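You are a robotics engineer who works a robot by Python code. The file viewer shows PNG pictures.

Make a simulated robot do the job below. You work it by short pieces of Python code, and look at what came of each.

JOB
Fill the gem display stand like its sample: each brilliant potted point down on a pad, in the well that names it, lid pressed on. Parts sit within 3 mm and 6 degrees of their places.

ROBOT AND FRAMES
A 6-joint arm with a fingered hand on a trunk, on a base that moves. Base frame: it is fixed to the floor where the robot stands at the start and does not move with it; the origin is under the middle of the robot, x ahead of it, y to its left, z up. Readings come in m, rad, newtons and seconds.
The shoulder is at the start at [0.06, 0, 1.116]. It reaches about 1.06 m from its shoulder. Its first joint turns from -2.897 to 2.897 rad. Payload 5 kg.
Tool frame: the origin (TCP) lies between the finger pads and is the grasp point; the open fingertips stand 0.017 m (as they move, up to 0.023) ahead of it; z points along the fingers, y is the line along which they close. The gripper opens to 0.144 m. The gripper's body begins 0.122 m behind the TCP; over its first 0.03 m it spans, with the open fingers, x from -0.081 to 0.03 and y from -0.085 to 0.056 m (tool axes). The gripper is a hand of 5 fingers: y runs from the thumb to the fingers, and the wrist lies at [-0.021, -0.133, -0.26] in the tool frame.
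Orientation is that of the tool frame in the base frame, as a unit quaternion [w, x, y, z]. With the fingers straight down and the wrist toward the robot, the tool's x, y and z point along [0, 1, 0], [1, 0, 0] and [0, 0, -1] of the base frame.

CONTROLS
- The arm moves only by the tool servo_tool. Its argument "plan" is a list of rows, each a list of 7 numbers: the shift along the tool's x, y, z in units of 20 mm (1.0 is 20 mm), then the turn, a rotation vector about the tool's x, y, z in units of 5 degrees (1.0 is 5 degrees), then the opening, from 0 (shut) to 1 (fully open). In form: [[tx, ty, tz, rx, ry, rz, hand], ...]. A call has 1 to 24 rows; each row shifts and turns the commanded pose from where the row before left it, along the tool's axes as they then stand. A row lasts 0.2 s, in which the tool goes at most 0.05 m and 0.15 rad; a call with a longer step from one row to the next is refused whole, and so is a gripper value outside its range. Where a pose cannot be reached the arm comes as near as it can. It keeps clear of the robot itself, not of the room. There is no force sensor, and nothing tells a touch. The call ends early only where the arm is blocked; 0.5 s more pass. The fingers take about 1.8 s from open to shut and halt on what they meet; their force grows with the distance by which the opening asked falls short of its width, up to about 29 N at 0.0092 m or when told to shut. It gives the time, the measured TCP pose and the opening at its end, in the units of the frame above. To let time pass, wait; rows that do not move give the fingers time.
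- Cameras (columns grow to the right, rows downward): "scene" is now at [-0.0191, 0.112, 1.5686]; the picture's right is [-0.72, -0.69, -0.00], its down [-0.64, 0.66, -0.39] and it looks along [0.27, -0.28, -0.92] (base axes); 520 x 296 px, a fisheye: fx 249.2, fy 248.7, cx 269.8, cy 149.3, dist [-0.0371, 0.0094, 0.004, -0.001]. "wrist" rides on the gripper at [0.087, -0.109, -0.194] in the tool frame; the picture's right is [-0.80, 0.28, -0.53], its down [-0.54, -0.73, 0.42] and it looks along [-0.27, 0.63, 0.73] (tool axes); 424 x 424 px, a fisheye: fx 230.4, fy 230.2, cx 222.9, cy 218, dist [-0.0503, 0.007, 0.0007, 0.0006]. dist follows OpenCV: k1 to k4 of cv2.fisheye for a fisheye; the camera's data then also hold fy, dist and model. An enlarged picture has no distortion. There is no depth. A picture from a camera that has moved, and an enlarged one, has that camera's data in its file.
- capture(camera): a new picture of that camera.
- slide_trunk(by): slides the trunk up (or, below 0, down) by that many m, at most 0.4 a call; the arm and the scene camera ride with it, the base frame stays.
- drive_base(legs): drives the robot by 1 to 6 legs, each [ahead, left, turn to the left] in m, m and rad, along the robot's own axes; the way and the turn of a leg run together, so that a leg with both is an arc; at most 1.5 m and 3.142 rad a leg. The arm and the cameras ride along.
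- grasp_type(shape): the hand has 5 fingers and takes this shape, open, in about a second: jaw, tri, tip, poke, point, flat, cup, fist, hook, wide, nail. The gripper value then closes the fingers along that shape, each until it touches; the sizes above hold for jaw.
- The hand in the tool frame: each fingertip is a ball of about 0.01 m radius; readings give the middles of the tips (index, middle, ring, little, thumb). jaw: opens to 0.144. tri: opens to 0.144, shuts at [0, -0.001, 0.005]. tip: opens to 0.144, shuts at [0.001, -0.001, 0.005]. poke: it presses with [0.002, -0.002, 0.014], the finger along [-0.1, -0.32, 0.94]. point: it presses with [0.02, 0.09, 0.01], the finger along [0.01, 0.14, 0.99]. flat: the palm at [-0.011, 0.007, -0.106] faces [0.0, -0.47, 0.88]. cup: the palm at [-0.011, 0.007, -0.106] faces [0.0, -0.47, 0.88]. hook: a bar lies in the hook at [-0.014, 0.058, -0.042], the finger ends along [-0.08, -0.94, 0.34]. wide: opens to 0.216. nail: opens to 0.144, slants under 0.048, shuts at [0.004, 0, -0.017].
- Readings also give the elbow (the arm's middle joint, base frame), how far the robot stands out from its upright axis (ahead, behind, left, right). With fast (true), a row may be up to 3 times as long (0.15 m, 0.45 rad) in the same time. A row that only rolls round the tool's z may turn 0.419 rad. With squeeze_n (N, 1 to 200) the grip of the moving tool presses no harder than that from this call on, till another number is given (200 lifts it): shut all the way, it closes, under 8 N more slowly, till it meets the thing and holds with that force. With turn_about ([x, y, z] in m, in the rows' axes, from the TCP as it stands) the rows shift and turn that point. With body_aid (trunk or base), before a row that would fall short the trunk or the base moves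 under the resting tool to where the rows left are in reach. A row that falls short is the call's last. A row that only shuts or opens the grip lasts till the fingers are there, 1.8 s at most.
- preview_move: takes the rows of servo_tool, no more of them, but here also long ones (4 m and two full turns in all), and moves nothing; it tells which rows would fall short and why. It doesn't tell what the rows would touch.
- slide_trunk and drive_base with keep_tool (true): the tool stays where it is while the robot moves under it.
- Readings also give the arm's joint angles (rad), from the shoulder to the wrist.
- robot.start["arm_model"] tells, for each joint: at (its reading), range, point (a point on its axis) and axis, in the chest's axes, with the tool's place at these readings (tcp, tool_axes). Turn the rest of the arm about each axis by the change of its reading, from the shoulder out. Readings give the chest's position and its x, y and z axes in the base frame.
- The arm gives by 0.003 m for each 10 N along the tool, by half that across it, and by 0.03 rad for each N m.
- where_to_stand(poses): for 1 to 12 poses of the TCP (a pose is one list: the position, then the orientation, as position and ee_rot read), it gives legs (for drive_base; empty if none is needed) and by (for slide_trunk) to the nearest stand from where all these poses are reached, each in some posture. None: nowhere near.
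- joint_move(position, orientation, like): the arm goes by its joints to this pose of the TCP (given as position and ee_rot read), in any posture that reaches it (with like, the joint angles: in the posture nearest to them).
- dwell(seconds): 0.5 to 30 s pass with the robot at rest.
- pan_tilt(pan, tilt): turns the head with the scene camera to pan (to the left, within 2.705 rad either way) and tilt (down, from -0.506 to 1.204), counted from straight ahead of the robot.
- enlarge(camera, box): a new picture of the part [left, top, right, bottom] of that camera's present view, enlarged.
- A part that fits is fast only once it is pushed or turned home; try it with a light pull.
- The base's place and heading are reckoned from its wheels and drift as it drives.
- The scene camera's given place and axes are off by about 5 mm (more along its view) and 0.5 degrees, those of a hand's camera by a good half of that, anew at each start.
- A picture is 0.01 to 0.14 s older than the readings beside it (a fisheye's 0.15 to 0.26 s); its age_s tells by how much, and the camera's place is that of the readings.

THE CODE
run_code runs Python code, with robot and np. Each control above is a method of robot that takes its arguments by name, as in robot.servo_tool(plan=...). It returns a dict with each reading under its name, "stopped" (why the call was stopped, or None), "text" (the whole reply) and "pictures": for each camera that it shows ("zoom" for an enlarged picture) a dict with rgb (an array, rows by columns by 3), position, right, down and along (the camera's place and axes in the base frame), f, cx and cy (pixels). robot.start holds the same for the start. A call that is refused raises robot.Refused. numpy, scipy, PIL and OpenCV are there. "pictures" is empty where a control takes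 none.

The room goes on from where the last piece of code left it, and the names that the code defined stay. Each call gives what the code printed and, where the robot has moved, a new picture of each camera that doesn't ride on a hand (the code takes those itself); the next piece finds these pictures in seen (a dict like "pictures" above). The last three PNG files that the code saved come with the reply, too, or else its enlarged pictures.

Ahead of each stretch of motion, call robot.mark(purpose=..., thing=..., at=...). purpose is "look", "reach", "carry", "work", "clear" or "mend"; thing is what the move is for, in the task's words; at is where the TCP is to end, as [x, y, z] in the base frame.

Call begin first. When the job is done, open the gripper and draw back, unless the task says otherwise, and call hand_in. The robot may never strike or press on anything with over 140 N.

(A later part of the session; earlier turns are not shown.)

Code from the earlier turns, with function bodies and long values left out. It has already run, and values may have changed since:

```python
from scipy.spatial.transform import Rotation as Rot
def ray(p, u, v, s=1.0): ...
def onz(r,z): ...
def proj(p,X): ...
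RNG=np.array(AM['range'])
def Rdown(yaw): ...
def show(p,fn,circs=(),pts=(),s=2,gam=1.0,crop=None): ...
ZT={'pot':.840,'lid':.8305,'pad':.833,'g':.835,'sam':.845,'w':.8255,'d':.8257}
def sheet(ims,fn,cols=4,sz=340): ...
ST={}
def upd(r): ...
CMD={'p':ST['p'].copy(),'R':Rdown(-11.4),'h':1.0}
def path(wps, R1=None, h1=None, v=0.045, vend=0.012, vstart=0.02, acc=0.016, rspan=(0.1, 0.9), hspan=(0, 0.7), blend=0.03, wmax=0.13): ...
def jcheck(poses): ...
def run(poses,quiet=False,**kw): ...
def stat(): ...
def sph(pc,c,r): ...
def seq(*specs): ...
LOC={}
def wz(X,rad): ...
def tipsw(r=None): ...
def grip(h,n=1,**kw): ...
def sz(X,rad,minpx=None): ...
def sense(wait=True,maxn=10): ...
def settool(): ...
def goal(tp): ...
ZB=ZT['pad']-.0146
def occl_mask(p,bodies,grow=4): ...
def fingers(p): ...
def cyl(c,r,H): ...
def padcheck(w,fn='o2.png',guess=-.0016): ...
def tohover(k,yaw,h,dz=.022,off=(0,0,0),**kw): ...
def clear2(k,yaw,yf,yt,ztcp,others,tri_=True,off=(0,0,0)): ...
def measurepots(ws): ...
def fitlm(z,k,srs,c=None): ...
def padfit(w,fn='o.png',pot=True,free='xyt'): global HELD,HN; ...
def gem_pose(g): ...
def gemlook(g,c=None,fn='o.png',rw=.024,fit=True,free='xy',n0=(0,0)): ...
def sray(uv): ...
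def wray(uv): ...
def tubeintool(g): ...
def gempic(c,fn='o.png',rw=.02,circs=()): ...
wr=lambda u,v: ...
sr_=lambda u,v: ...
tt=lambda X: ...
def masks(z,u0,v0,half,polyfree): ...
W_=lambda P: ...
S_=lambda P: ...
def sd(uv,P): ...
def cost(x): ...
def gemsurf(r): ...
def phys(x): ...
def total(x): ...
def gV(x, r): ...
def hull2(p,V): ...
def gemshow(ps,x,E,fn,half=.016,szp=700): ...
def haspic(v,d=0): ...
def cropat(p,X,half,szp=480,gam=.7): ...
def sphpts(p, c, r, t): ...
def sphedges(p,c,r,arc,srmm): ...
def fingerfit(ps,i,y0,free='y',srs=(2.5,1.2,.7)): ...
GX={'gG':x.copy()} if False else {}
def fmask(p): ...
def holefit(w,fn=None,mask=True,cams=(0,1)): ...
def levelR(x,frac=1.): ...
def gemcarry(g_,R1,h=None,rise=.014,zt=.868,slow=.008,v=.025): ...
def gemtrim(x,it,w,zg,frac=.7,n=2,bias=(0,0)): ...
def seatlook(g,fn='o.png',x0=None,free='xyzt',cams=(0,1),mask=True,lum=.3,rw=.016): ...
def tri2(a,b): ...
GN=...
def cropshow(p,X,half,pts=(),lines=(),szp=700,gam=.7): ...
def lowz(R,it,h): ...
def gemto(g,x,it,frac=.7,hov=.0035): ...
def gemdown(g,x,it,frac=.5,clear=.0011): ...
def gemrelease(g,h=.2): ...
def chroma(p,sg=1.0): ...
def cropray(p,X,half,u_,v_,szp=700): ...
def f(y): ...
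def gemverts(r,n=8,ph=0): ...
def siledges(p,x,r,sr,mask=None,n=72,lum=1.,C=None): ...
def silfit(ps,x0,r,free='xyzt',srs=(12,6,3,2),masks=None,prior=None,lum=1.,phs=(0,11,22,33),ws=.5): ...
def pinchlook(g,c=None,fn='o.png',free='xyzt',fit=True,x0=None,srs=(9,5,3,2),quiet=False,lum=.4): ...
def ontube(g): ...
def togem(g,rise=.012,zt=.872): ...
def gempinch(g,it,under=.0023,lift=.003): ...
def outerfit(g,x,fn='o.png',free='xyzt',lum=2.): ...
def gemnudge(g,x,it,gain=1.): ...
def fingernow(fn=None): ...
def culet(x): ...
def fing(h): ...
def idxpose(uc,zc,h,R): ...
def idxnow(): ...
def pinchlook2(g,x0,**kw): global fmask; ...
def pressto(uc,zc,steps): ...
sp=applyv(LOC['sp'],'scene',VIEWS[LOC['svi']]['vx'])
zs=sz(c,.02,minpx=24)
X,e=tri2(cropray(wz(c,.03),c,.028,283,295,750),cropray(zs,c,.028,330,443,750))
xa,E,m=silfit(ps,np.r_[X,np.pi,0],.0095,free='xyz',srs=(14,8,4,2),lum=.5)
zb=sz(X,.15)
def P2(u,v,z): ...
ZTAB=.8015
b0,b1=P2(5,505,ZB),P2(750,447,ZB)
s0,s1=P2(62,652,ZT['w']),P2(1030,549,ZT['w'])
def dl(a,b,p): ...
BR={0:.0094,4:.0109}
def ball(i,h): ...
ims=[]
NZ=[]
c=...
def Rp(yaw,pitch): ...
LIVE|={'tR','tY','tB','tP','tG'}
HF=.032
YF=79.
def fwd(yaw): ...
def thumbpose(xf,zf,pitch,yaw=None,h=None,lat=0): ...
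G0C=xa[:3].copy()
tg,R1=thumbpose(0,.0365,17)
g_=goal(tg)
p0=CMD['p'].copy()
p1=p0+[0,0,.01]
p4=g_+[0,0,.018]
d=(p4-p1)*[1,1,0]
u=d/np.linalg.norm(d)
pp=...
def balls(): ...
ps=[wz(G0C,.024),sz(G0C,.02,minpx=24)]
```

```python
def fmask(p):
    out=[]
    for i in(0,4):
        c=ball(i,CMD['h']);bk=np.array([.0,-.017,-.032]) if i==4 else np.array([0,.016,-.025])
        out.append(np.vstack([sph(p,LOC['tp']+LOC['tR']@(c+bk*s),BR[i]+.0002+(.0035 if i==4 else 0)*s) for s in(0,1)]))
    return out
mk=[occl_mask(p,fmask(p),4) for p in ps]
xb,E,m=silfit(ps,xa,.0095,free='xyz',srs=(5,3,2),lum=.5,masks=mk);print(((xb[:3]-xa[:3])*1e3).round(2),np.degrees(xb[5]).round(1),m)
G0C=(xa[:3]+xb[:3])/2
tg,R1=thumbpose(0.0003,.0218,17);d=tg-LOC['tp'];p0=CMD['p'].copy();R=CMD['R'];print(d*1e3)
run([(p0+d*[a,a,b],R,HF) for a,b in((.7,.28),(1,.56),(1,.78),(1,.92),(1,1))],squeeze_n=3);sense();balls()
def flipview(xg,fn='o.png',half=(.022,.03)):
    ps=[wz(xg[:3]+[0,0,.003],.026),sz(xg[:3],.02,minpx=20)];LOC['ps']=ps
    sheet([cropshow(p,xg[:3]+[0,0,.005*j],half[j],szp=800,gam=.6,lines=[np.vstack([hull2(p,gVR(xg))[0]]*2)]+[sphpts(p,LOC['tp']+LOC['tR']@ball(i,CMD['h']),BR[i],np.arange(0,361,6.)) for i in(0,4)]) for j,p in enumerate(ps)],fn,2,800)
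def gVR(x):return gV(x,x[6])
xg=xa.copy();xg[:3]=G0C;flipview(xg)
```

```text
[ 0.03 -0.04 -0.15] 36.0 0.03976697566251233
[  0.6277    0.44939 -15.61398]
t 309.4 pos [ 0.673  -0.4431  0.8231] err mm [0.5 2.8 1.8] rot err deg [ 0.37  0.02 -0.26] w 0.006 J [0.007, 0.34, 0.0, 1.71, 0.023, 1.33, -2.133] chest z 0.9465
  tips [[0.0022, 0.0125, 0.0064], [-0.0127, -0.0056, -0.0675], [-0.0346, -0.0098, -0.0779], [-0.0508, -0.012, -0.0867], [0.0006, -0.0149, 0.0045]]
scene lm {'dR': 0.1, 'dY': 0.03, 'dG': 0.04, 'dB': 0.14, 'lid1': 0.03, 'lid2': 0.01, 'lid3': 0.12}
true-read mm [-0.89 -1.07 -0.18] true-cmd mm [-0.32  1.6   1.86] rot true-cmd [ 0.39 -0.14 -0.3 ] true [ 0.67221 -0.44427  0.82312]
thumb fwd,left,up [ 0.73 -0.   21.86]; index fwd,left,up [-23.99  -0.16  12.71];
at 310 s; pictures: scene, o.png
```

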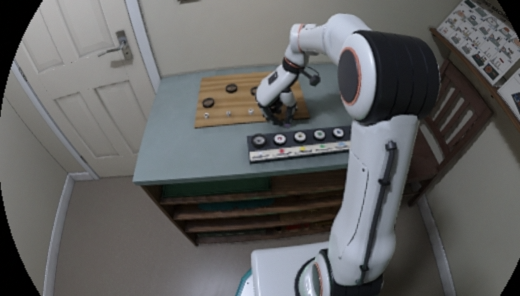

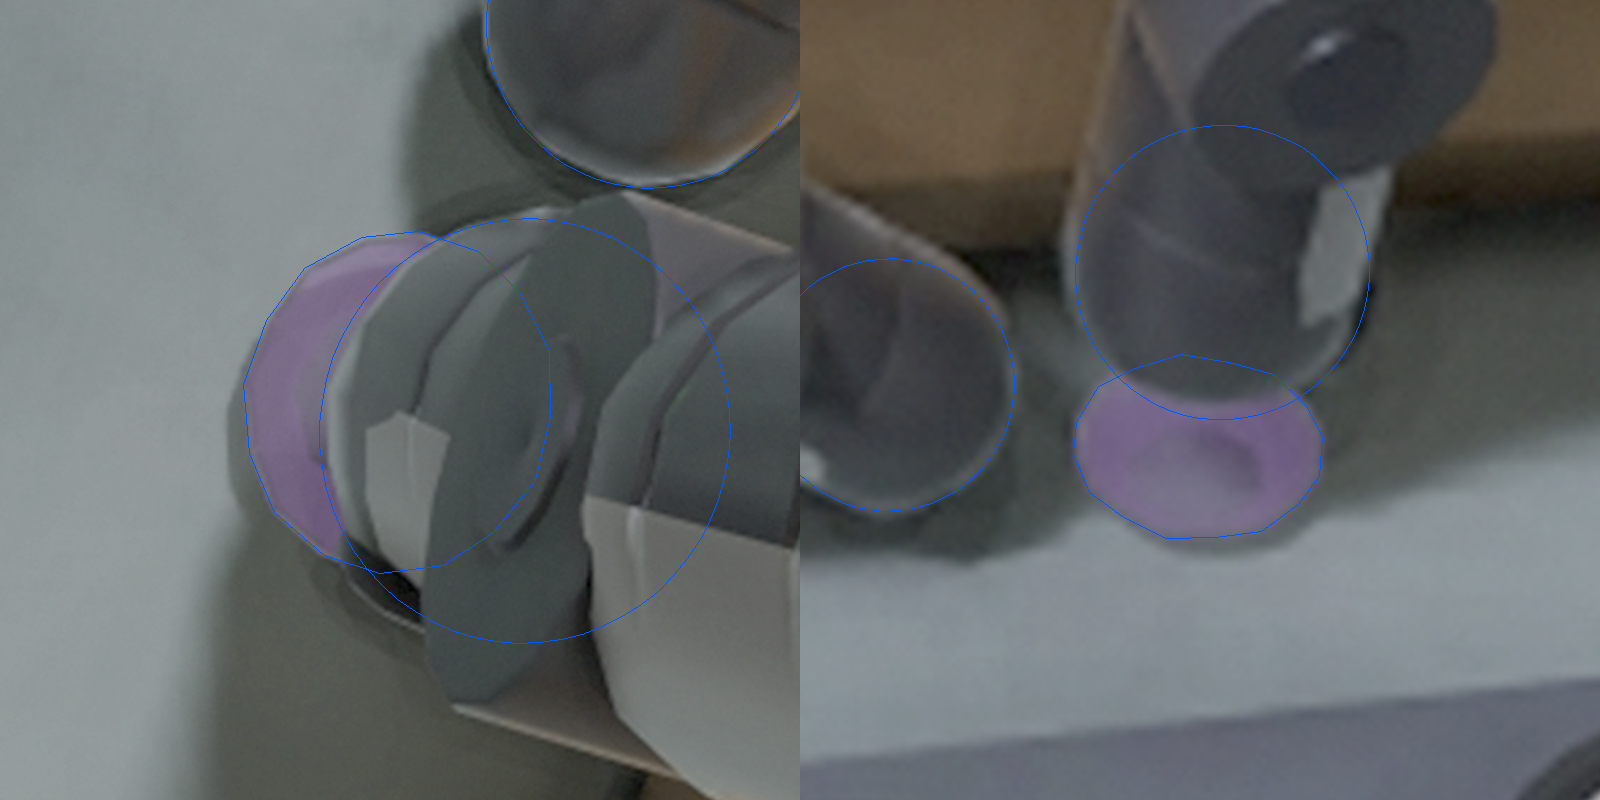

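```python
def nominal(psi,slide=0,lat=0):
    # gem rolled forward by psi degrees without slip
    f=fwd(YF);a=np.radians(psi);piv,e1,e2=(.0053,.0053,.00313) if psi<39 else (.0107,.0095,-.00025)
    c=np.r_[G0C[:2],ZTAB]+f*(piv+slide-e1*np.cos(a)+e2*np.sin(a))+np.cross([0,0,1],f)*lat+[0,0,e1*np.sin(a)+e2*np.cos(a)]
    ax=np.cross([0,0,1.],-f)*(np.pi-a);return np.r_[c,ax[:2],0,.0095]
def flipfit(psis,fn='o.png',x0=None,cams=(0,1)):
    c=(nominal(psis[0]) if x0 is None else x0)[:3];ps=[wz(c,.022),sz(c,.02,minpx=20)];mk=[occl_mask(p,fmask(p),(6,3)[j]) for j,p in enumerate(ps)];best=None
    for s in([nominal(q) for q in psis] if x0 is None else [x0]):
        try:r=silfit(ps,s,.0095,free='xyzt',srs=(12,7,4,2),lum=.3,masks=mk,ws=.8)
        except Exception as e:continue
        sc=r[2]+.3*(1-sum(map(len,r[1]))/192)
        if best is None or sc<best[0]:best=(sc,r)
    x,E,m=best[1];f=fwd(YF);l=np.cross([0,0,1],f);n=Rot.from_rotvec([x[3],x[4],0]).apply([0,0,1.]);c=x[:3]-np.r_[G0C[:2],ZTAB];V=gV(x,x[6])
    print('psi',np.degrees(np.arctan2(-n@f,-n[2])).round(1),'side',np.degrees(np.arcsin(n@l)).round(1),'centre fwd,left,up',(np.r_[c@f,c@l,c[2]]*1e3).round(2),'lowest',round((V[:,2].min()-ZTAB)*1e3,2),'m',round(m,3),[len(e) for e in E])
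    sheet([cropshow(p,x[:3]+[0,0,.004*j],(.02,.028)[j],szp=800,gam=.6,pts=[E[j]],lines=[np.vstack([hull2(p,V)[0]]*2)]+[sphpts(p,LOC['tp']+LOC['tR']@ball(i,CMD['h']),BR[i],np.arange(0,361,6.)) for i in(0,4)]) for j,p in enumerate(ps)],fn,2,800)
    return x
def sweep(pts):
    off=LOC['tp']-CMD['p'];pp=[]
    for q in pts:
        tg,R=thumbpose(q[0]*1e-3,q[1]*1e-3,q[2],lat=(q[3]*1e-3 if len(q)>3 else 0));pp.append((tg-off,R,HF))
    run(pp);sense();balls()
robot.mark(purpose='mend',thing=GN['gP'],at=thumbpose(.021,.023,20)[0].tolist())
sweep([(.7,21.2,17),(2.2,21.6,17),(4.2,22.0,17)]);xg=flipfit([3,17])
```

```text
t 310.9 pos [ 0.673  -0.4467  0.8233] err mm [1.2 2.6 2. ] rot err deg [ 0.36 -0.09 -0.25] w 0.006 J [0.014, 0.34, 0.0, 1.71, 0.023, 1.332, -2.142] chest z 0.9466
  tips [[0.0022, 0.0125, 0.0064], [-0.0127, -0.0056, -0.0675], [-0.0346, -0.0098, -0.0779], [-0.0508, -0.012, -0.0867], [0.0006, -0.0149, 0.0045]]
scene lm {'dR': 0.1, 'dY': 0.03, 'dG': 0.04, 'dB': 0.15, 'lid1': 0.03, 'lid2': 0.01, 'lid3': 0.12}
true-read mm [-1.51 -0.92 -0.26] true-cmd mm [-0.31  1.64  1.63] rot true-cmd [ 0.38 -0.16 -0.28] true [ 0.67149 -0.44762  0.82294]
thumb fwd,left,up [ 4.16 -0.06 21.67]; index fwd,left,up [-20.57  -0.23  12.53]; 
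psi -0.2 side 2.2 centre fwd,left,up [0.59 0.22 2.7 ] lowest -0.64 m 0.03 [40, 63]
at 311 s; pictures: scene, o.png
```

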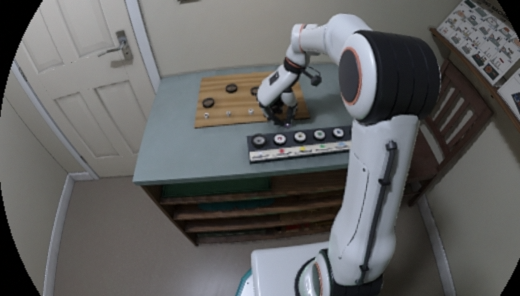

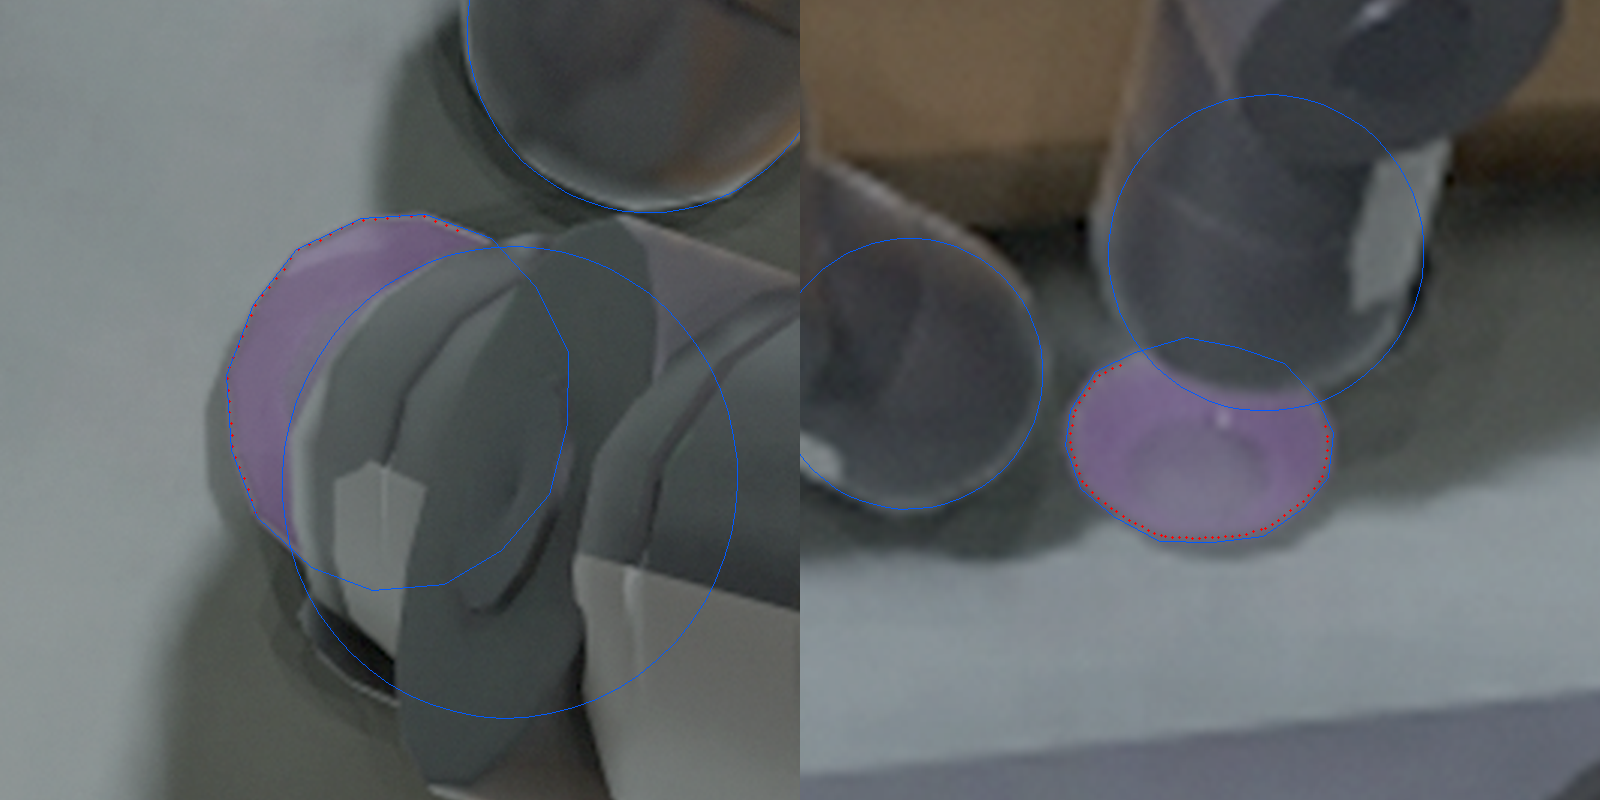

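```python
A=LOC['ps'][1];B=sz(G0C,.02,minpx=20);xg0=xa.copy();xg0[:3]=G0C;res=[]
for p in(A,B):
    mk=[lambda q,p=p:q[1]>proj(p,G0C)[0][1]-18]
    r=silfit([p],xg0,.0095,free='xy',srs=(6,3,2),lum=.3,masks=mk,phs=(35,));res.append(r[0]);print(((r[0][:3]-G0C)*1e3).round(2),((r[0][:3]-G0C)@fwd(YF)*1e3).round(2),r[2])
sheet([cropshow(p,G0C+[0,0,.008],.02,szp=800,gam=.5) for p in(A,B)],'o.png',2,800)
```

```text
[-0.03  0.08  0.  ] -0.08 0.03243061555511686
[-0.25 -0.43  0.  ] 0.47 0.036988968489917506
at 311 s; pictures: o.png
```

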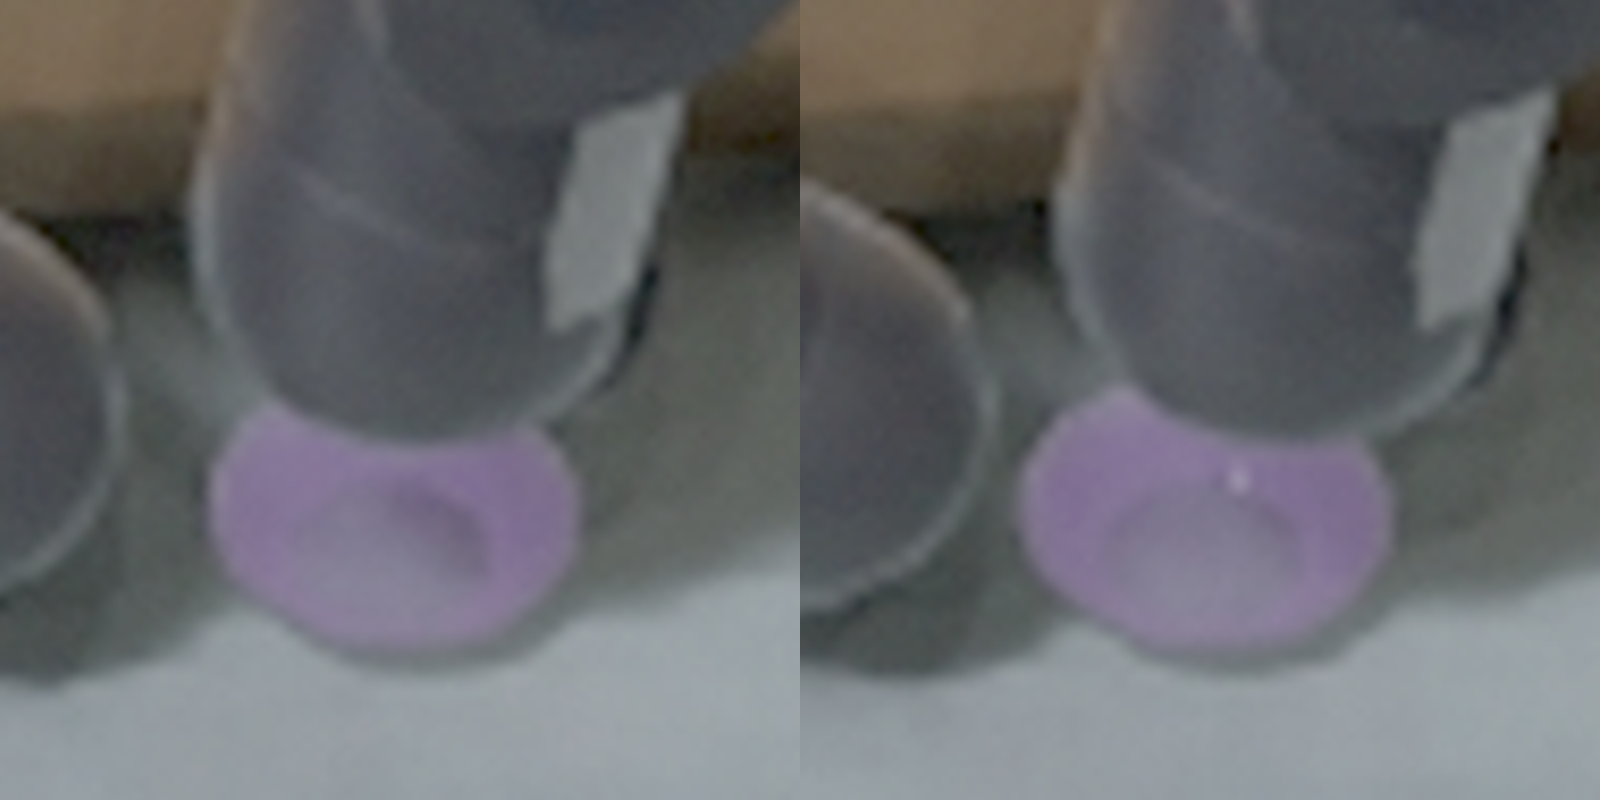

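```python
G0C=G0C+np.r_[(res[1]-res[0])[:2],0]
sweep([(1.5,22.3,16),(0,22.0,15),(0,20.9,15),(0,20.2,15),(1.3,20.3,15),(2.8,20.5,15),(4.3,20.7,15)]);xg=flipfit([3,17])
```

```text
t 313.1 pos [ 0.6717 -0.4486  0.8239] err mm [0.2 1.3 3.2] rot err deg [-0.12  0.05 -0.11] w 0.0062 J [0.03, 0.342, 0.0, 1.712, 0.047, 1.34, -2.175] chest z 0.9465
  tips [[0.0022, 0.0125, 0.0064], [-0.0127, -0.0056, -0.0675], [-0.0346, -0.0098, -0.0779], [-0.0508, -0.012, -0.0867], [-0.0001, -0.0131, 0.0043]]
scene lm {'dR': 0.1, 'dY': 0.03, 'dG': 0.04, 'dB': 0.15, 'lid1': 0.02, 'lid2': 0.02, 'lid3': 0.11}
true-read mm [-1.   -1.27 -0.5 ] true-cmd mm [0.15 1.44 2.07] rot true-cmd [-0.12 -0.12 -0.23] true [ 0.6717  -0.44847  0.8228 ]
thumb fwd,left,up [ 4.41  0.43 21.16]; index fwd,left,up [-20.55   0.25  12.66]; 
psi 23.6 side -18.2 centre fwd,left,up [2.89 0.3  0.49] lowest -4.76 m 0.074 [26, 57]
at 316 s; pictures: scene, o.png
```

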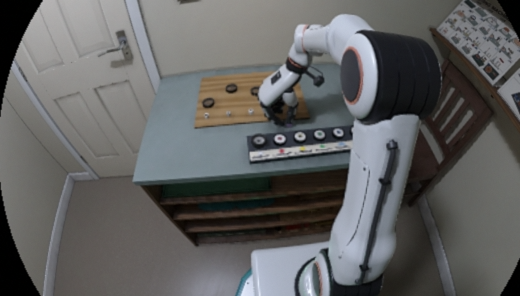

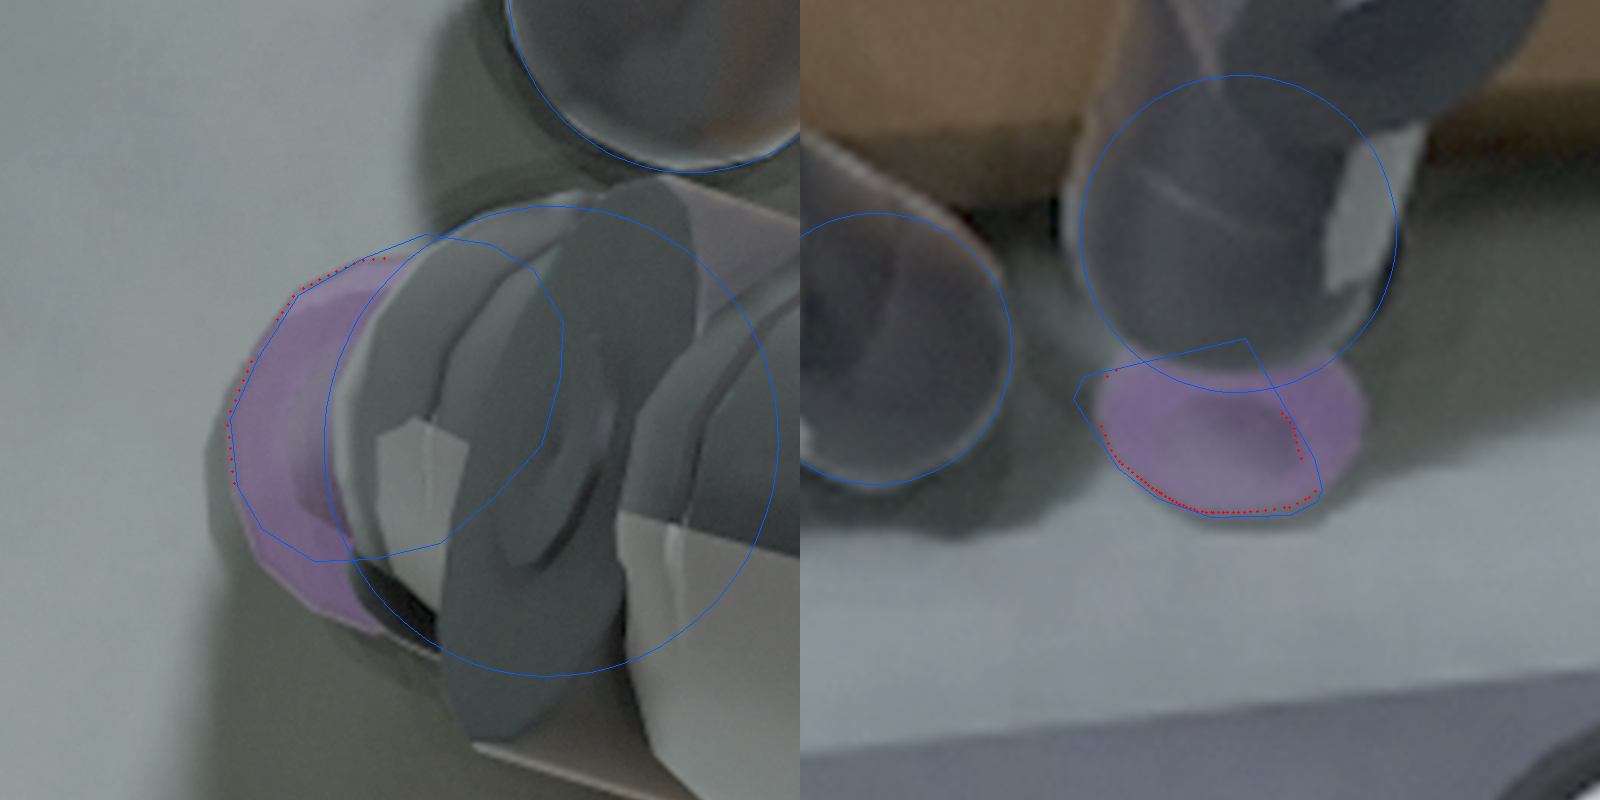

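```python
G0C=G0C+fwd(YF)*.004
tg=np.r_[G0C[:2],.846];robot.mark(purpose='mend',thing=GN['gP'],at=tg.tolist());p0=CMD['p'].copy()
pp=path([p0+[0,0,.008],goal(tg)],R1=Rdown(YF),v=.007,vstart=.003,vend=.004,acc=.002,blend=.005,rspan=(.25,1));print(len(pp));run(pp,quiet=True)
upd(robot.grasp_type(shape='nail'));CMD['h']=1.;stat();grip(.2,squeeze_n=10);sense()
T=tipsw();c=(T[0]+T[4])/2;ps=[wz(c,.05),sz(c,.03,minpx=36)]
sheet([cropshow(p,c,.05,szp=900,gam=.55,lines=[sphpts(p,T[i],BR[i],np.arange(0,361,6.)) for i in(0,4)]) for p in ps],'o.png',2,900)
```

```text
6
t 318.2 pos [ 0.6695 -0.4622  0.8477] err mm [1.3 2.8 2.5] rot err deg [-0.02 -0.23  0.1 ] w 0.1347 J [0.19, 0.367, 0.0, 1.682, 0.206, 1.55, -2.477] chest z 0.9465
  tips [[0.0006, 0.0757, 0.0048], [-0.0127, -0.0056, -0.0675], [-0.0346, -0.0098, -0.0779], [-0.0508, -0.012, -0.0867], [0.001, -0.0772, 0.0058]]
t 320.9 pos [ 0.6695 -0.4622  0.8477] err mm [1.3 2.8 2.5] rot err deg [-0.02 -0.23  0.1 ] w 0.0282 J [0.19, 0.367, 0.0, 1.682, 0.206, 1.55, -2.477] chest z 0.9465
  tips [[0.0025, 0.0237, -0.0162], [-0.0116, -0.0053, -0.0669], [-0.0355, -0.0107, -0.0789], [-0.0511, -0.0124, -0.0879], [0.0036, -0.0266, -0.0188]]
scene lm {'dR': 0.08, 'dY': 0.03, 'dG': 0.0, 'dB': 0.19, 'dP': 0.17, 'lid1': 0.04, 'lid2': 0.02, 'lid3': 0.04}
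true-read mm [-1.25 -0.39 -0.6 ] true-cmd mm [0.06 2.36 1.79] rot true-cmd [ 0.04 -0.42 -0.06] true [ 0.66825 -0.46259  0.847  ]
at 321 s; pictures: scene, o.png
```

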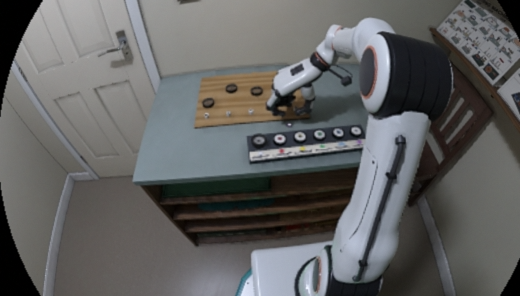

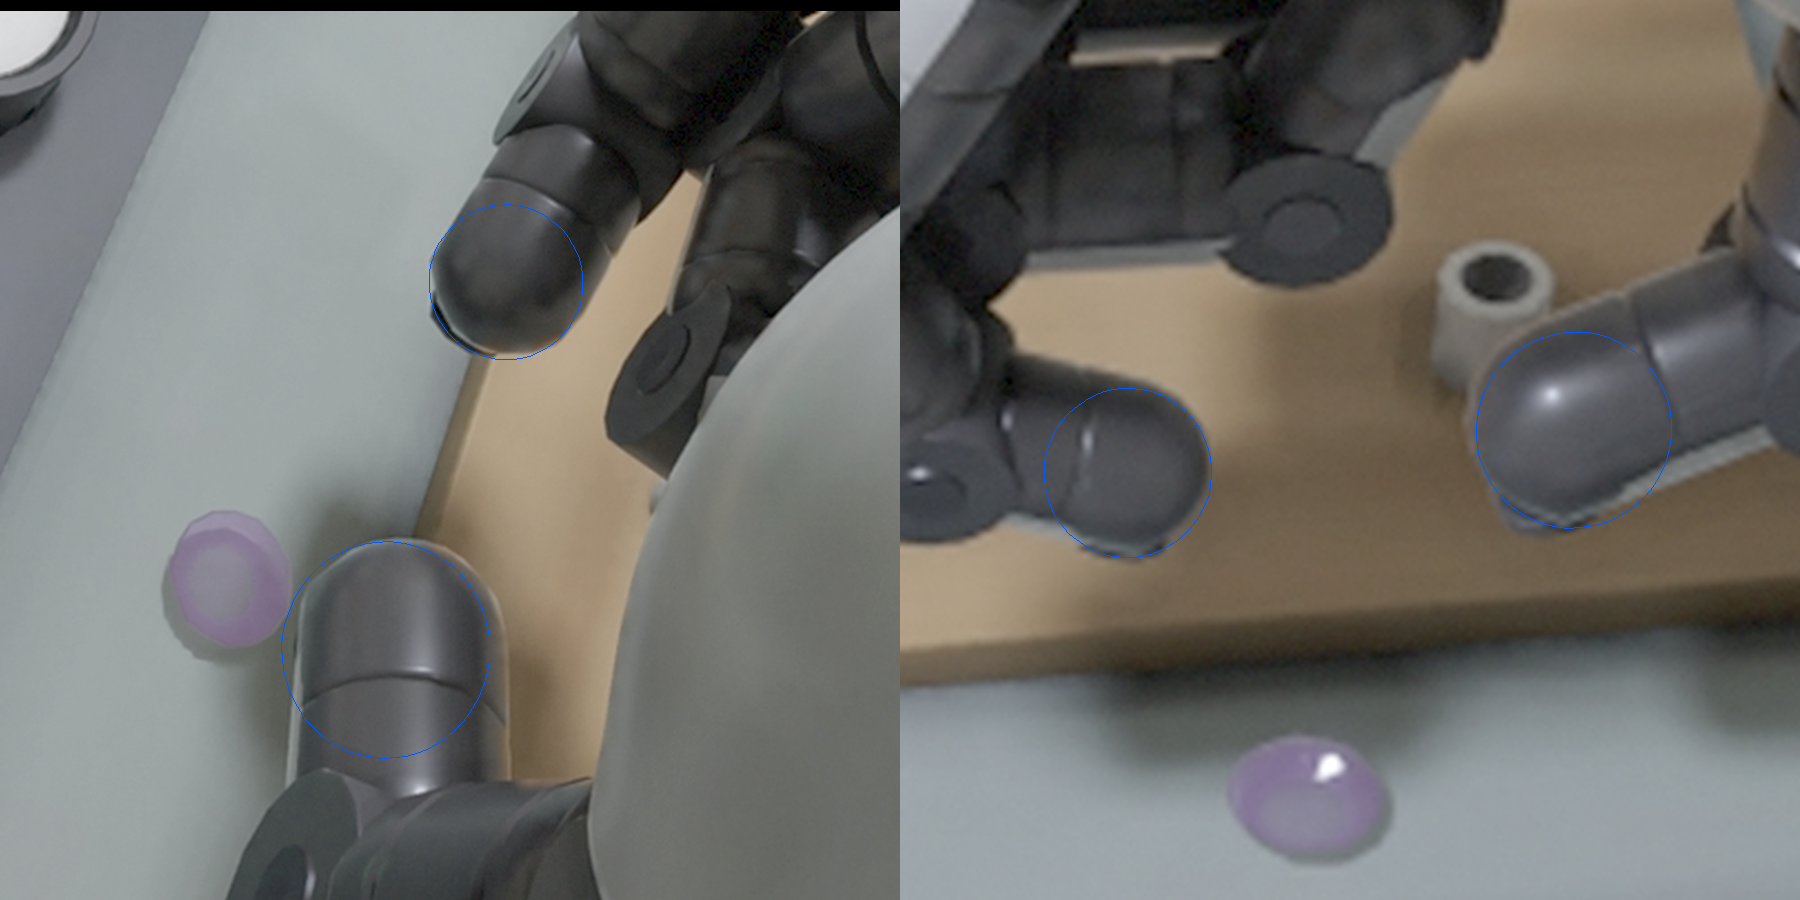

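```python
T=tipsw();ims=[];NV={}
def grid(p,c,i):
    s=-1 if i==0 else 1;L=[]
    for a in(4,8,12):L.append(proj(p,np.array([c+LOC['tR']@[0,s*a*1e-3,b*1e-3] for b in(4,14)])))
    for b in(8,12):L.append(proj(p,np.array([c+LOC['tR']@[0,s*a*1e-3,b*1e-3] for a in(0,13)])))
    return L
for i in(0,4):
    for j,z in enumerate((wz(T[i],.022),sz(T[i],.01,minpx=14))):
        NV[i,j]=z;ims.append(cropshow(z,T[i]-[0,0,.004],.016,gam=.45,lines=grid(z,T[i],i)))
sheet(ims,'o.png',2,700)
```

```text
at 321 s; pictures: o.png
```

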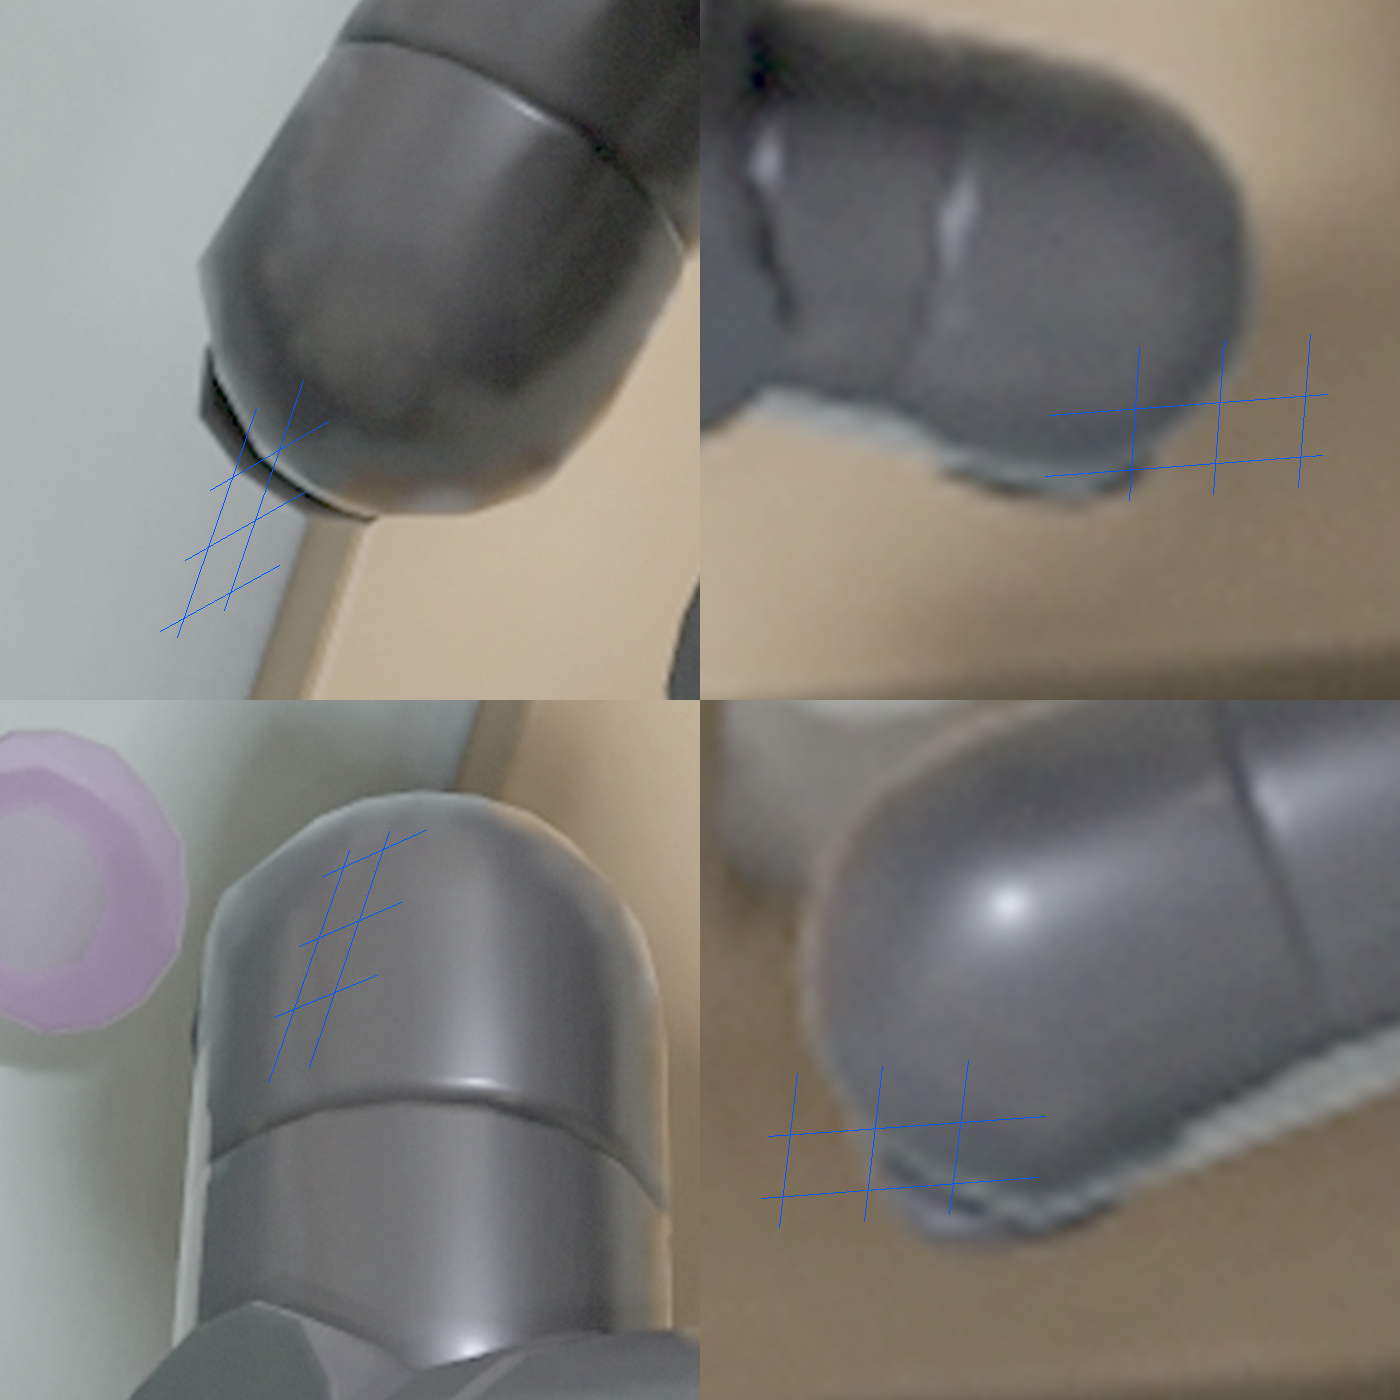

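```python
PV=np.array([[-5.3,-3.13],[5.3,-3.13],[9.5,0],[0,8.45],[-9.5,0]])-[0,.74]
def topple(H,d,psi0,mu,drop=.5,T=.7,dt=5e-5,tau=.004):
    # step occupies x<0, z<H ; gem CoM starts at x=d, rolled forward by psi0
    H,d,psi0,mu=[np.array(a,float) for a in np.broadcast_arrays(H,d,psi0,mu)];n=len(H);th=-np.radians(psi0);k2=20.;g=9810
    def W(th):c,s=np.cos(th)[:,None],np.sin(th)[:,None];return np.stack([c*PV[:,0]-s*PV[:,1],s*PV[:,0]+c*PV[:,1]],2)
    r=W(th);x=d.copy();z=np.zeros(n)
    for i in range(n):
        P=np.vstack([r[i,a]+np.linspace(0,1,40)[:,None]*(r[i,(a+1)%5]-r[i,a]) for a in range(5)])+[x[i],0];z[i]=max(H[i]-P[P[:,0]<=0,1].min() if (P[:,0]<=0).any() else 0,-P[:,1].min())+drop
    vx=np.zeros(n);vz=np.zeros(n);w=np.zeros(n);K=.35/tau**2;B=.7/tau;mx=np.zeros(n)
    for _ in range(int(T/dt)):
        r=W(th);P=r+np.stack([x,z],1)[:,None];ins=(P[...,0]<0)&(P[...,1]<H[:,None]);dtop=H[:,None]-P[...,1];dw=-P[...,0]
        pen=np.concatenate([np.maximum(-P[...,1],0),np.where(ins,np.minimum(dtop,dw),0)],1)
        N=np.concatenate([np.broadcast_to([0,1.],P.shape),np.where((dtop<dw)[...,None],[0,1.],[1.,0])],1);R_=np.concatenate([r,r],1)
        e=np.roll(r,-1,1)-r;on=np.stack([e[...,1],-e[...,0]],2);on/=np.linalg.norm(on,axis=2,keepdims=True);cn=np.stack([-x,H-z],1);sd=((cn[:,None]-r)*on).sum(2);k=sd.argmax(1);a=np.arange(n)
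        pen=np.c_[pen,np.maximum(-sd[a,k],0)];N=np.concatenate([N,-on[a,k][:,None]],1);R_=np.concatenate([R_,cn[:,None]],1)
        V=np.stack([vx[:,None]-w[:,None]*R_[...,1],vz[:,None]+w[:,None]*R_[...,0]],2);vn=(V*N).sum(2);Tn=np.stack([N[...,1],-N[...,0]],2);vt=(V*Tn).sum(2)
        fn=np.where(pen>0,np.maximum(K*pen-B*vn,0),0);ft=-np.clip(vt*1500,-mu[:,None]*fn,mu[:,None]*fn);F=fn[...,None]*N+ft[...,None]*Tn
        vx+=F[...,0].sum(1)*dt;vz+=(F[...,1].sum(1)-g)*dt;w+=(R_[...,0]*F[...,1]-R_[...,1]*F[...,0]).sum(1)/k2*dt;x+=vx*dt;z+=vz*dt;th+=w*dt;mx=np.maximum(mx,-th)
    return np.degrees(-th),x,np.degrees(mx)
import itertools
cases=np.array(list(itertools.product((8,14,17),(0,20,40),(.35,.6),(.5,1.5,2.5,3.5,5))))
ps_,xx_,mx_=topple(cases[:,0],cases[:,3],cases[:,1],cases[:,2])
for i in range(0,len(cases),5):print('H,psi0,mu',cases[i,:3],'final psi',ps_[i:i+5].round(0),'max',mx_[i:i+5].round(0),'x',xx_[i:i+5].round(0))
```

```text
H,psi0,mu [8.   0.   0.35] final psi [58. 50. 32. 32. 32.] max [67. 60. 54. 50. 45.] x [4. 5. 8. 8. 8.]
H,psi0,mu [8.  0.  0.6] final psi [61. 55. 50. 46. 37.] max [71. 62. 55. 50. 45.] x [4. 5. 5. 6. 7.]
H,psi0,mu [ 8.   20.    0.35] final psi [54. 58. 53. 34. 32.] max [62. 66. 61. 55. 48.] x [5. 4. 5. 7. 8.]
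H,psi0,mu [ 8.  20.   0.6] final psi [139.  62.  56.  51.  45.] max [142.  71.  63.  56.  49.] x [14.  4.  4.  5.  6.]
H,psi0,mu [ 8.   40.    0.35] final psi [30. 32. 52. 46. 33.] max [48. 55. 60. 57. 50.] x [8. 8. 5. 6. 7.]
H,psi0,mu [ 8.  40.   0.6] final psi [57. 65. 63. 56. 47.] max [63. 76. 73. 62. 51.] x [4. 4. 4. 4. 6.]
H,psi0,mu [14.    0.    0.35] final psi [139. 139. 139. 139.  50.] max [142. 142. 142. 142.  71.] x [16. 15. 15. 16.  6.]
H,psi0,mu [14.   0.   0.6] final psi [139. 139. 139. 139.  54.] max [153. 146. 143. 143.  70.] x [11. 13. 14. 16.  6.]
H,psi0,mu [14.   20.    0.35] final psi [139. 139. 139. 139.  64.] max [142. 142. 142. 142.  75.] x [16. 14. 14. 15.  6.]
H,psi0,mu [14.  20.   0.6] final psi [139. 139. 139. 139.  66.] max [149. 148. 144. 143.  76.] x [12. 12. 12. 13.  6.]
H,psi0,mu [14.   40.    0.35] final psi [ 48.  51. 139. 139.  65.] max [ 63.  70. 142. 142.  74.] x [ 6.  6. 16. 15.  6.]
H,psi0,mu [14.  40.   0.6] final psi [139. 139. 139. 139.  72.] max [143. 143. 148. 143.  78.] x [15. 12. 11. 11.  5.]
H,psi0,mu [17.    0.    0.35] final psi [139. 139. 139. 139. 139.] max [142. 142. 144. 142. 142.] x [11. 11. 18. 16. 17.]
H,psi0,mu [17.   0.   0.6] final psi [139. 139. 139. 139. 139.] max [145. 155. 161. 144. 143.] x [ 8. 10. 12. 14. 16.]
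H,psi0,mu [17.   20.    0.35] final psi [139. 139. 139. 139. 139.] max [142. 144. 143. 143. 142.] x [16. 17. 13. 16. 15.]
H,psi0,mu [17.  20.   0.6] final psi [139. 139. 139. 139. 139.] max [159. 155. 157. 155. 143.] x [10. 10. 10. 12. 14.]
H,psi0,mu [17.   40.    0.35] final psi [ 33.  52. 139. 139. 139.] max [ 70.  77. 142. 142. 142.] x [ 8.  6. 15. 14. 15.]
H,psi0,mu [17.  40.   0.6] final psi [139. 139. 139. 139. 139.] max [143. 155. 153. 154. 143.] x [14. 12.  9.  9. 13.]
at 321 s; pictures: none, as the robot has not moved
```

```python
def ball(i,h):
    if ST['r']['shape']=='nail':return np.array([.0025,.0096+.072*h,-.0164]) if i==0 else np.array([.0033,-.0118-.072*h,-.0186])
    return np.array([.0003,.0101+.072*h,.0056]) if i==0 else np.array([0,-.0116-.072*h,.0039])
def nailtip(i,h):return ball(i,h)+([0,-.005,.0112] if i==0 else [0,.007,.0123])
def fmask(p):
    out=[];nl=ST['r']['shape']=='nail'
    for i in(0,4):
        c=ball(i,CMD['h']);bk=(np.array([.005,-.028,-.012]) if i==4 else np.array([0,.025,-.009])) if nl else (np.array([.0,-.017,-.032]) if i==4 else np.array([0,.016,-.025]))
        out.append(np.vstack([sph(p,LOC['tp']+LOC['tR']@(c+bk*s),BR[i]+.0004+(.003 if i==4 else 0)*s) for s in(0,1)]))
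    return out
ps=[wz(G0C,.018),sz(G0C,.02,minpx=24)];x0=xa.copy();x0[:3]=G0C
xa,E,m=silfit(ps,x0,.0095,free='xyz',srs=(14,8,4,2),lum=.5);print(xa[:3],np.degrees(xa[5]).round(1),m);G0C=xa[:3].copy()
NC=np.array([.003,-.0004,-.0057])
R1=Rp(YF,-2.2);tg=np.r_[G0C[:2],ZTAB+.003]-R1@NC;robot.mark(purpose='mend',thing=GN['gP'],at=(tg-[0,0,.003]).tolist());g_=CMD['p']+tg-LOC['tp']
pp=path([np.r_[g_[:2],CMD['p'][2]-.012],g_],R1=R1,v=.007,vstart=.004,vend=.0025,acc=.0013,blend=.005,rspan=(0,.5));jcheck(pp);print(len(pp));run(pp);sense()
def nails():
    f=fwd(YF);l=np.cross([0,0,1],f)
    for i in(4,0):
        c=LOC['tp']+LOC['tR']@nailtip(i,CMD['h'])-np.r_[G0C[:2],ZTAB];print(('index','thumb')[i>0],'nail fwd,left,up',(np.r_[c@f,c@l,c[2]]*1e3).round(2),end='; ')
    print()
def nailview(c,xg=None,fn='o.png',half=(.028,.034)):
    ps=[wz(c,.034),sz(c,.02,minpx=24)];LOC['ps']=ps
    sheet([cropshow(p,c+[0,0,.005*j],half[j],szp=850,gam=.55,lines=[np.vstack([hull2(p,gV(xg,.0095))[0]]*2)] if xg is not None else []) for j,p in enumerate(ps)],fn,2,850)
nails();nailview(G0C,xa)
```

```text
[ 0.66854 -0.46314  0.80451] -8.8 0.04011636829622497
ik err 0.0 min|J6| 1.48 max step 0.01 end [ 0.21  0.45  0.    1.71  0.28  1.48 -2.55]
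10
t 323.7 pos [ 0.6714 -0.4628  0.7998] err mm [-0.2  2.7  2.8] rot err deg [0.12 0.2  0.1 ] w 0.0282 J [0.204, 0.449, 0.0, 1.703, 0.278, 1.491, -2.538] chest z 0.9465
  tips [[0.0025, 0.0237, -0.0162], [-0.0127, -0.0051, -0.0664], [-0.0355, -0.0099, -0.0786], [-0.0511, -0.0124, -0.0879], [0.0036, -0.0266, -0.0188]]
scene lm {'dR': 0.08, 'dY': 0.03, 'dG': 0.01, 'dB': 0.2, 'dP': 0.18, 'lid1': 0.06, 'lid2': 0.01, 'lid3': 0.03}
true-read mm [ 0.26  0.34 -0.43] true-cmd mm [0.11 3.   2.34] rot true-cmd [ 0.14  0.08 -0.01] true [ 0.67166 -0.46246  0.79937]
thumb nail fwd,left,up [18.18 -0.37  3.39]; index nail fwd,left,up [-20.03   0.44   3.84];
at 324 s; pictures: scene, o.png
```

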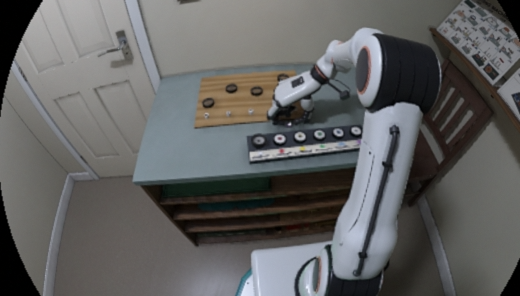

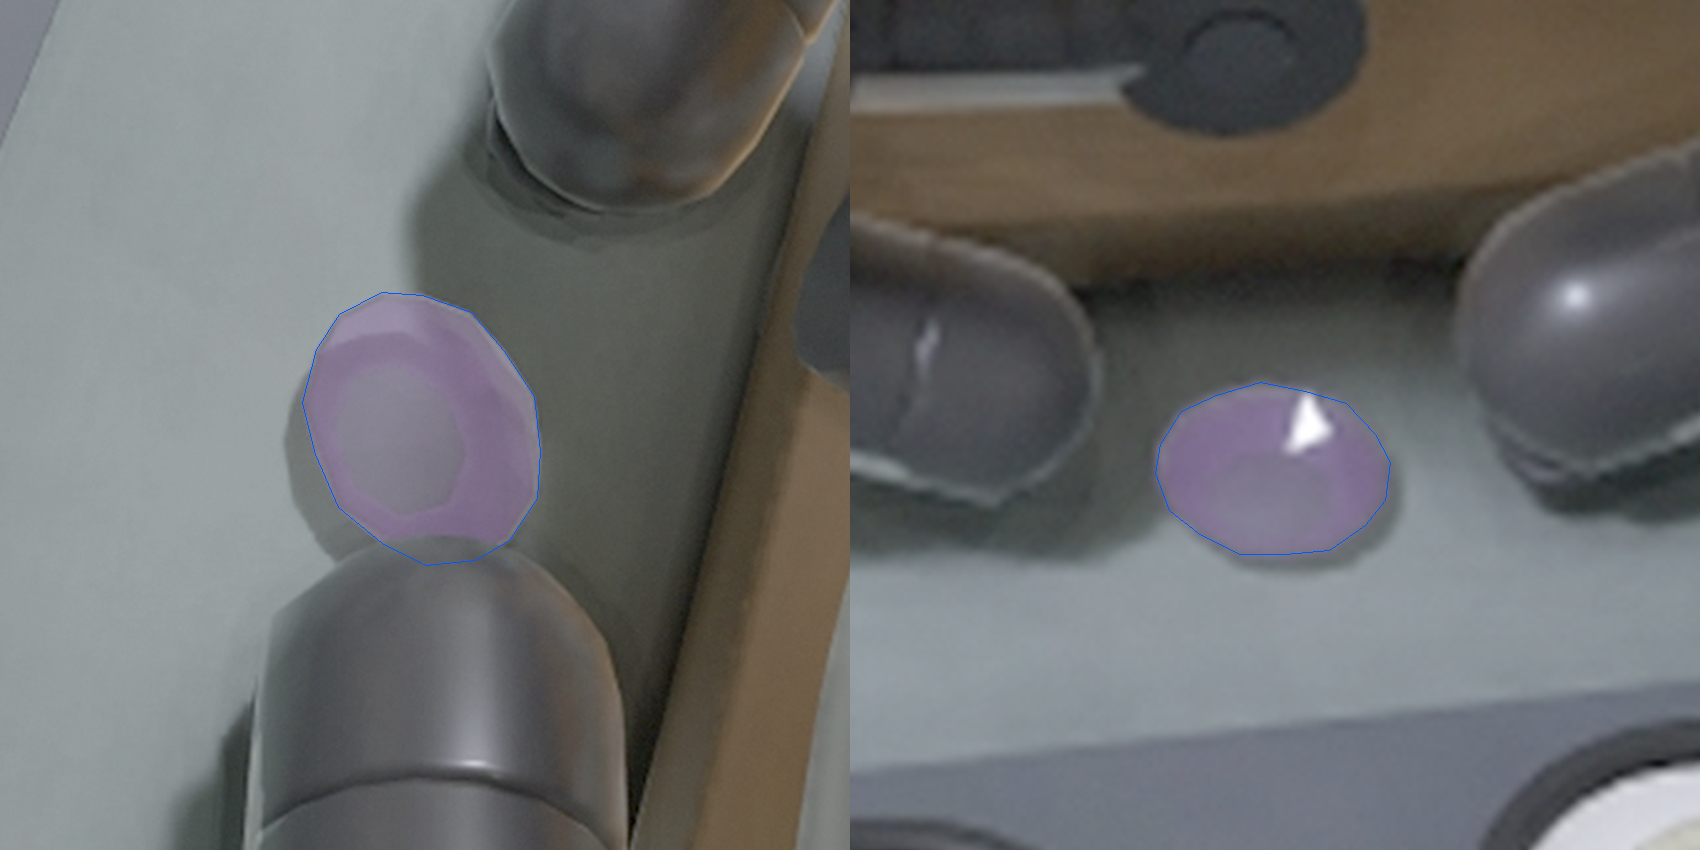

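```python
p0=CMD['p'].copy();R=CMD['R'];d=fwd(YF)*.0006-[0,0,.003]
run([(p0+d*.6,R,.2),(p0+d,R,.2),(p0+d,R,.2),(p0+d,R,0.),(p0+d,R,0.)],squeeze_n=3);sense();nails()
def tipsrel():
    T=np.array(ST['r']['fingertips']);print('L',round(np.linalg.norm(T[0]-T[4])*1e3,1),'mid',((T[0]+T[4])*500).round(1))
tipsrel();nailview(G0C,xa)
```

```text
t 326.5 pos [ 0.6708 -0.4636  0.7962] err mm [-0.6  2.5  2.2] rot err deg [0.12 0.2  0.1 ] w 0.0069 J [0.208, 0.452, 0.0, 1.707, 0.281, 1.484, -2.541] chest z 0.9465
  tips [[0.0043, 0.0114, -0.0151], [-0.0119, -0.0044, -0.0749], [-0.0344, -0.009, -0.0852], [-0.0509, -0.0099, -0.0937], [0.0036, -0.0182, -0.0178]]
scene lm {'dR': 0.09, 'dY': 0.02, 'dG': 0.0, 'dB': 0.19, 'dP': 0.15, 'lid1': 0.06, 'lid2': 0.01, 'lid3': 0.03}
true-read mm [ 0.5   0.18 -0.15] true-cmd mm [-0.14  2.64  2.02] rot true-cmd [ 0.16  0.05 -0.03] true [ 0.6713  -0.46342  0.79605]
thumb nail fwd,left,up [ 4.81 -0.54  0.65]; index nail fwd,left,up [-4.63  0.26 -0.06]; 
L 29.7 mid [  4.   -3.4 -16.4]
at 327 s; pictures: scene, o.png
```

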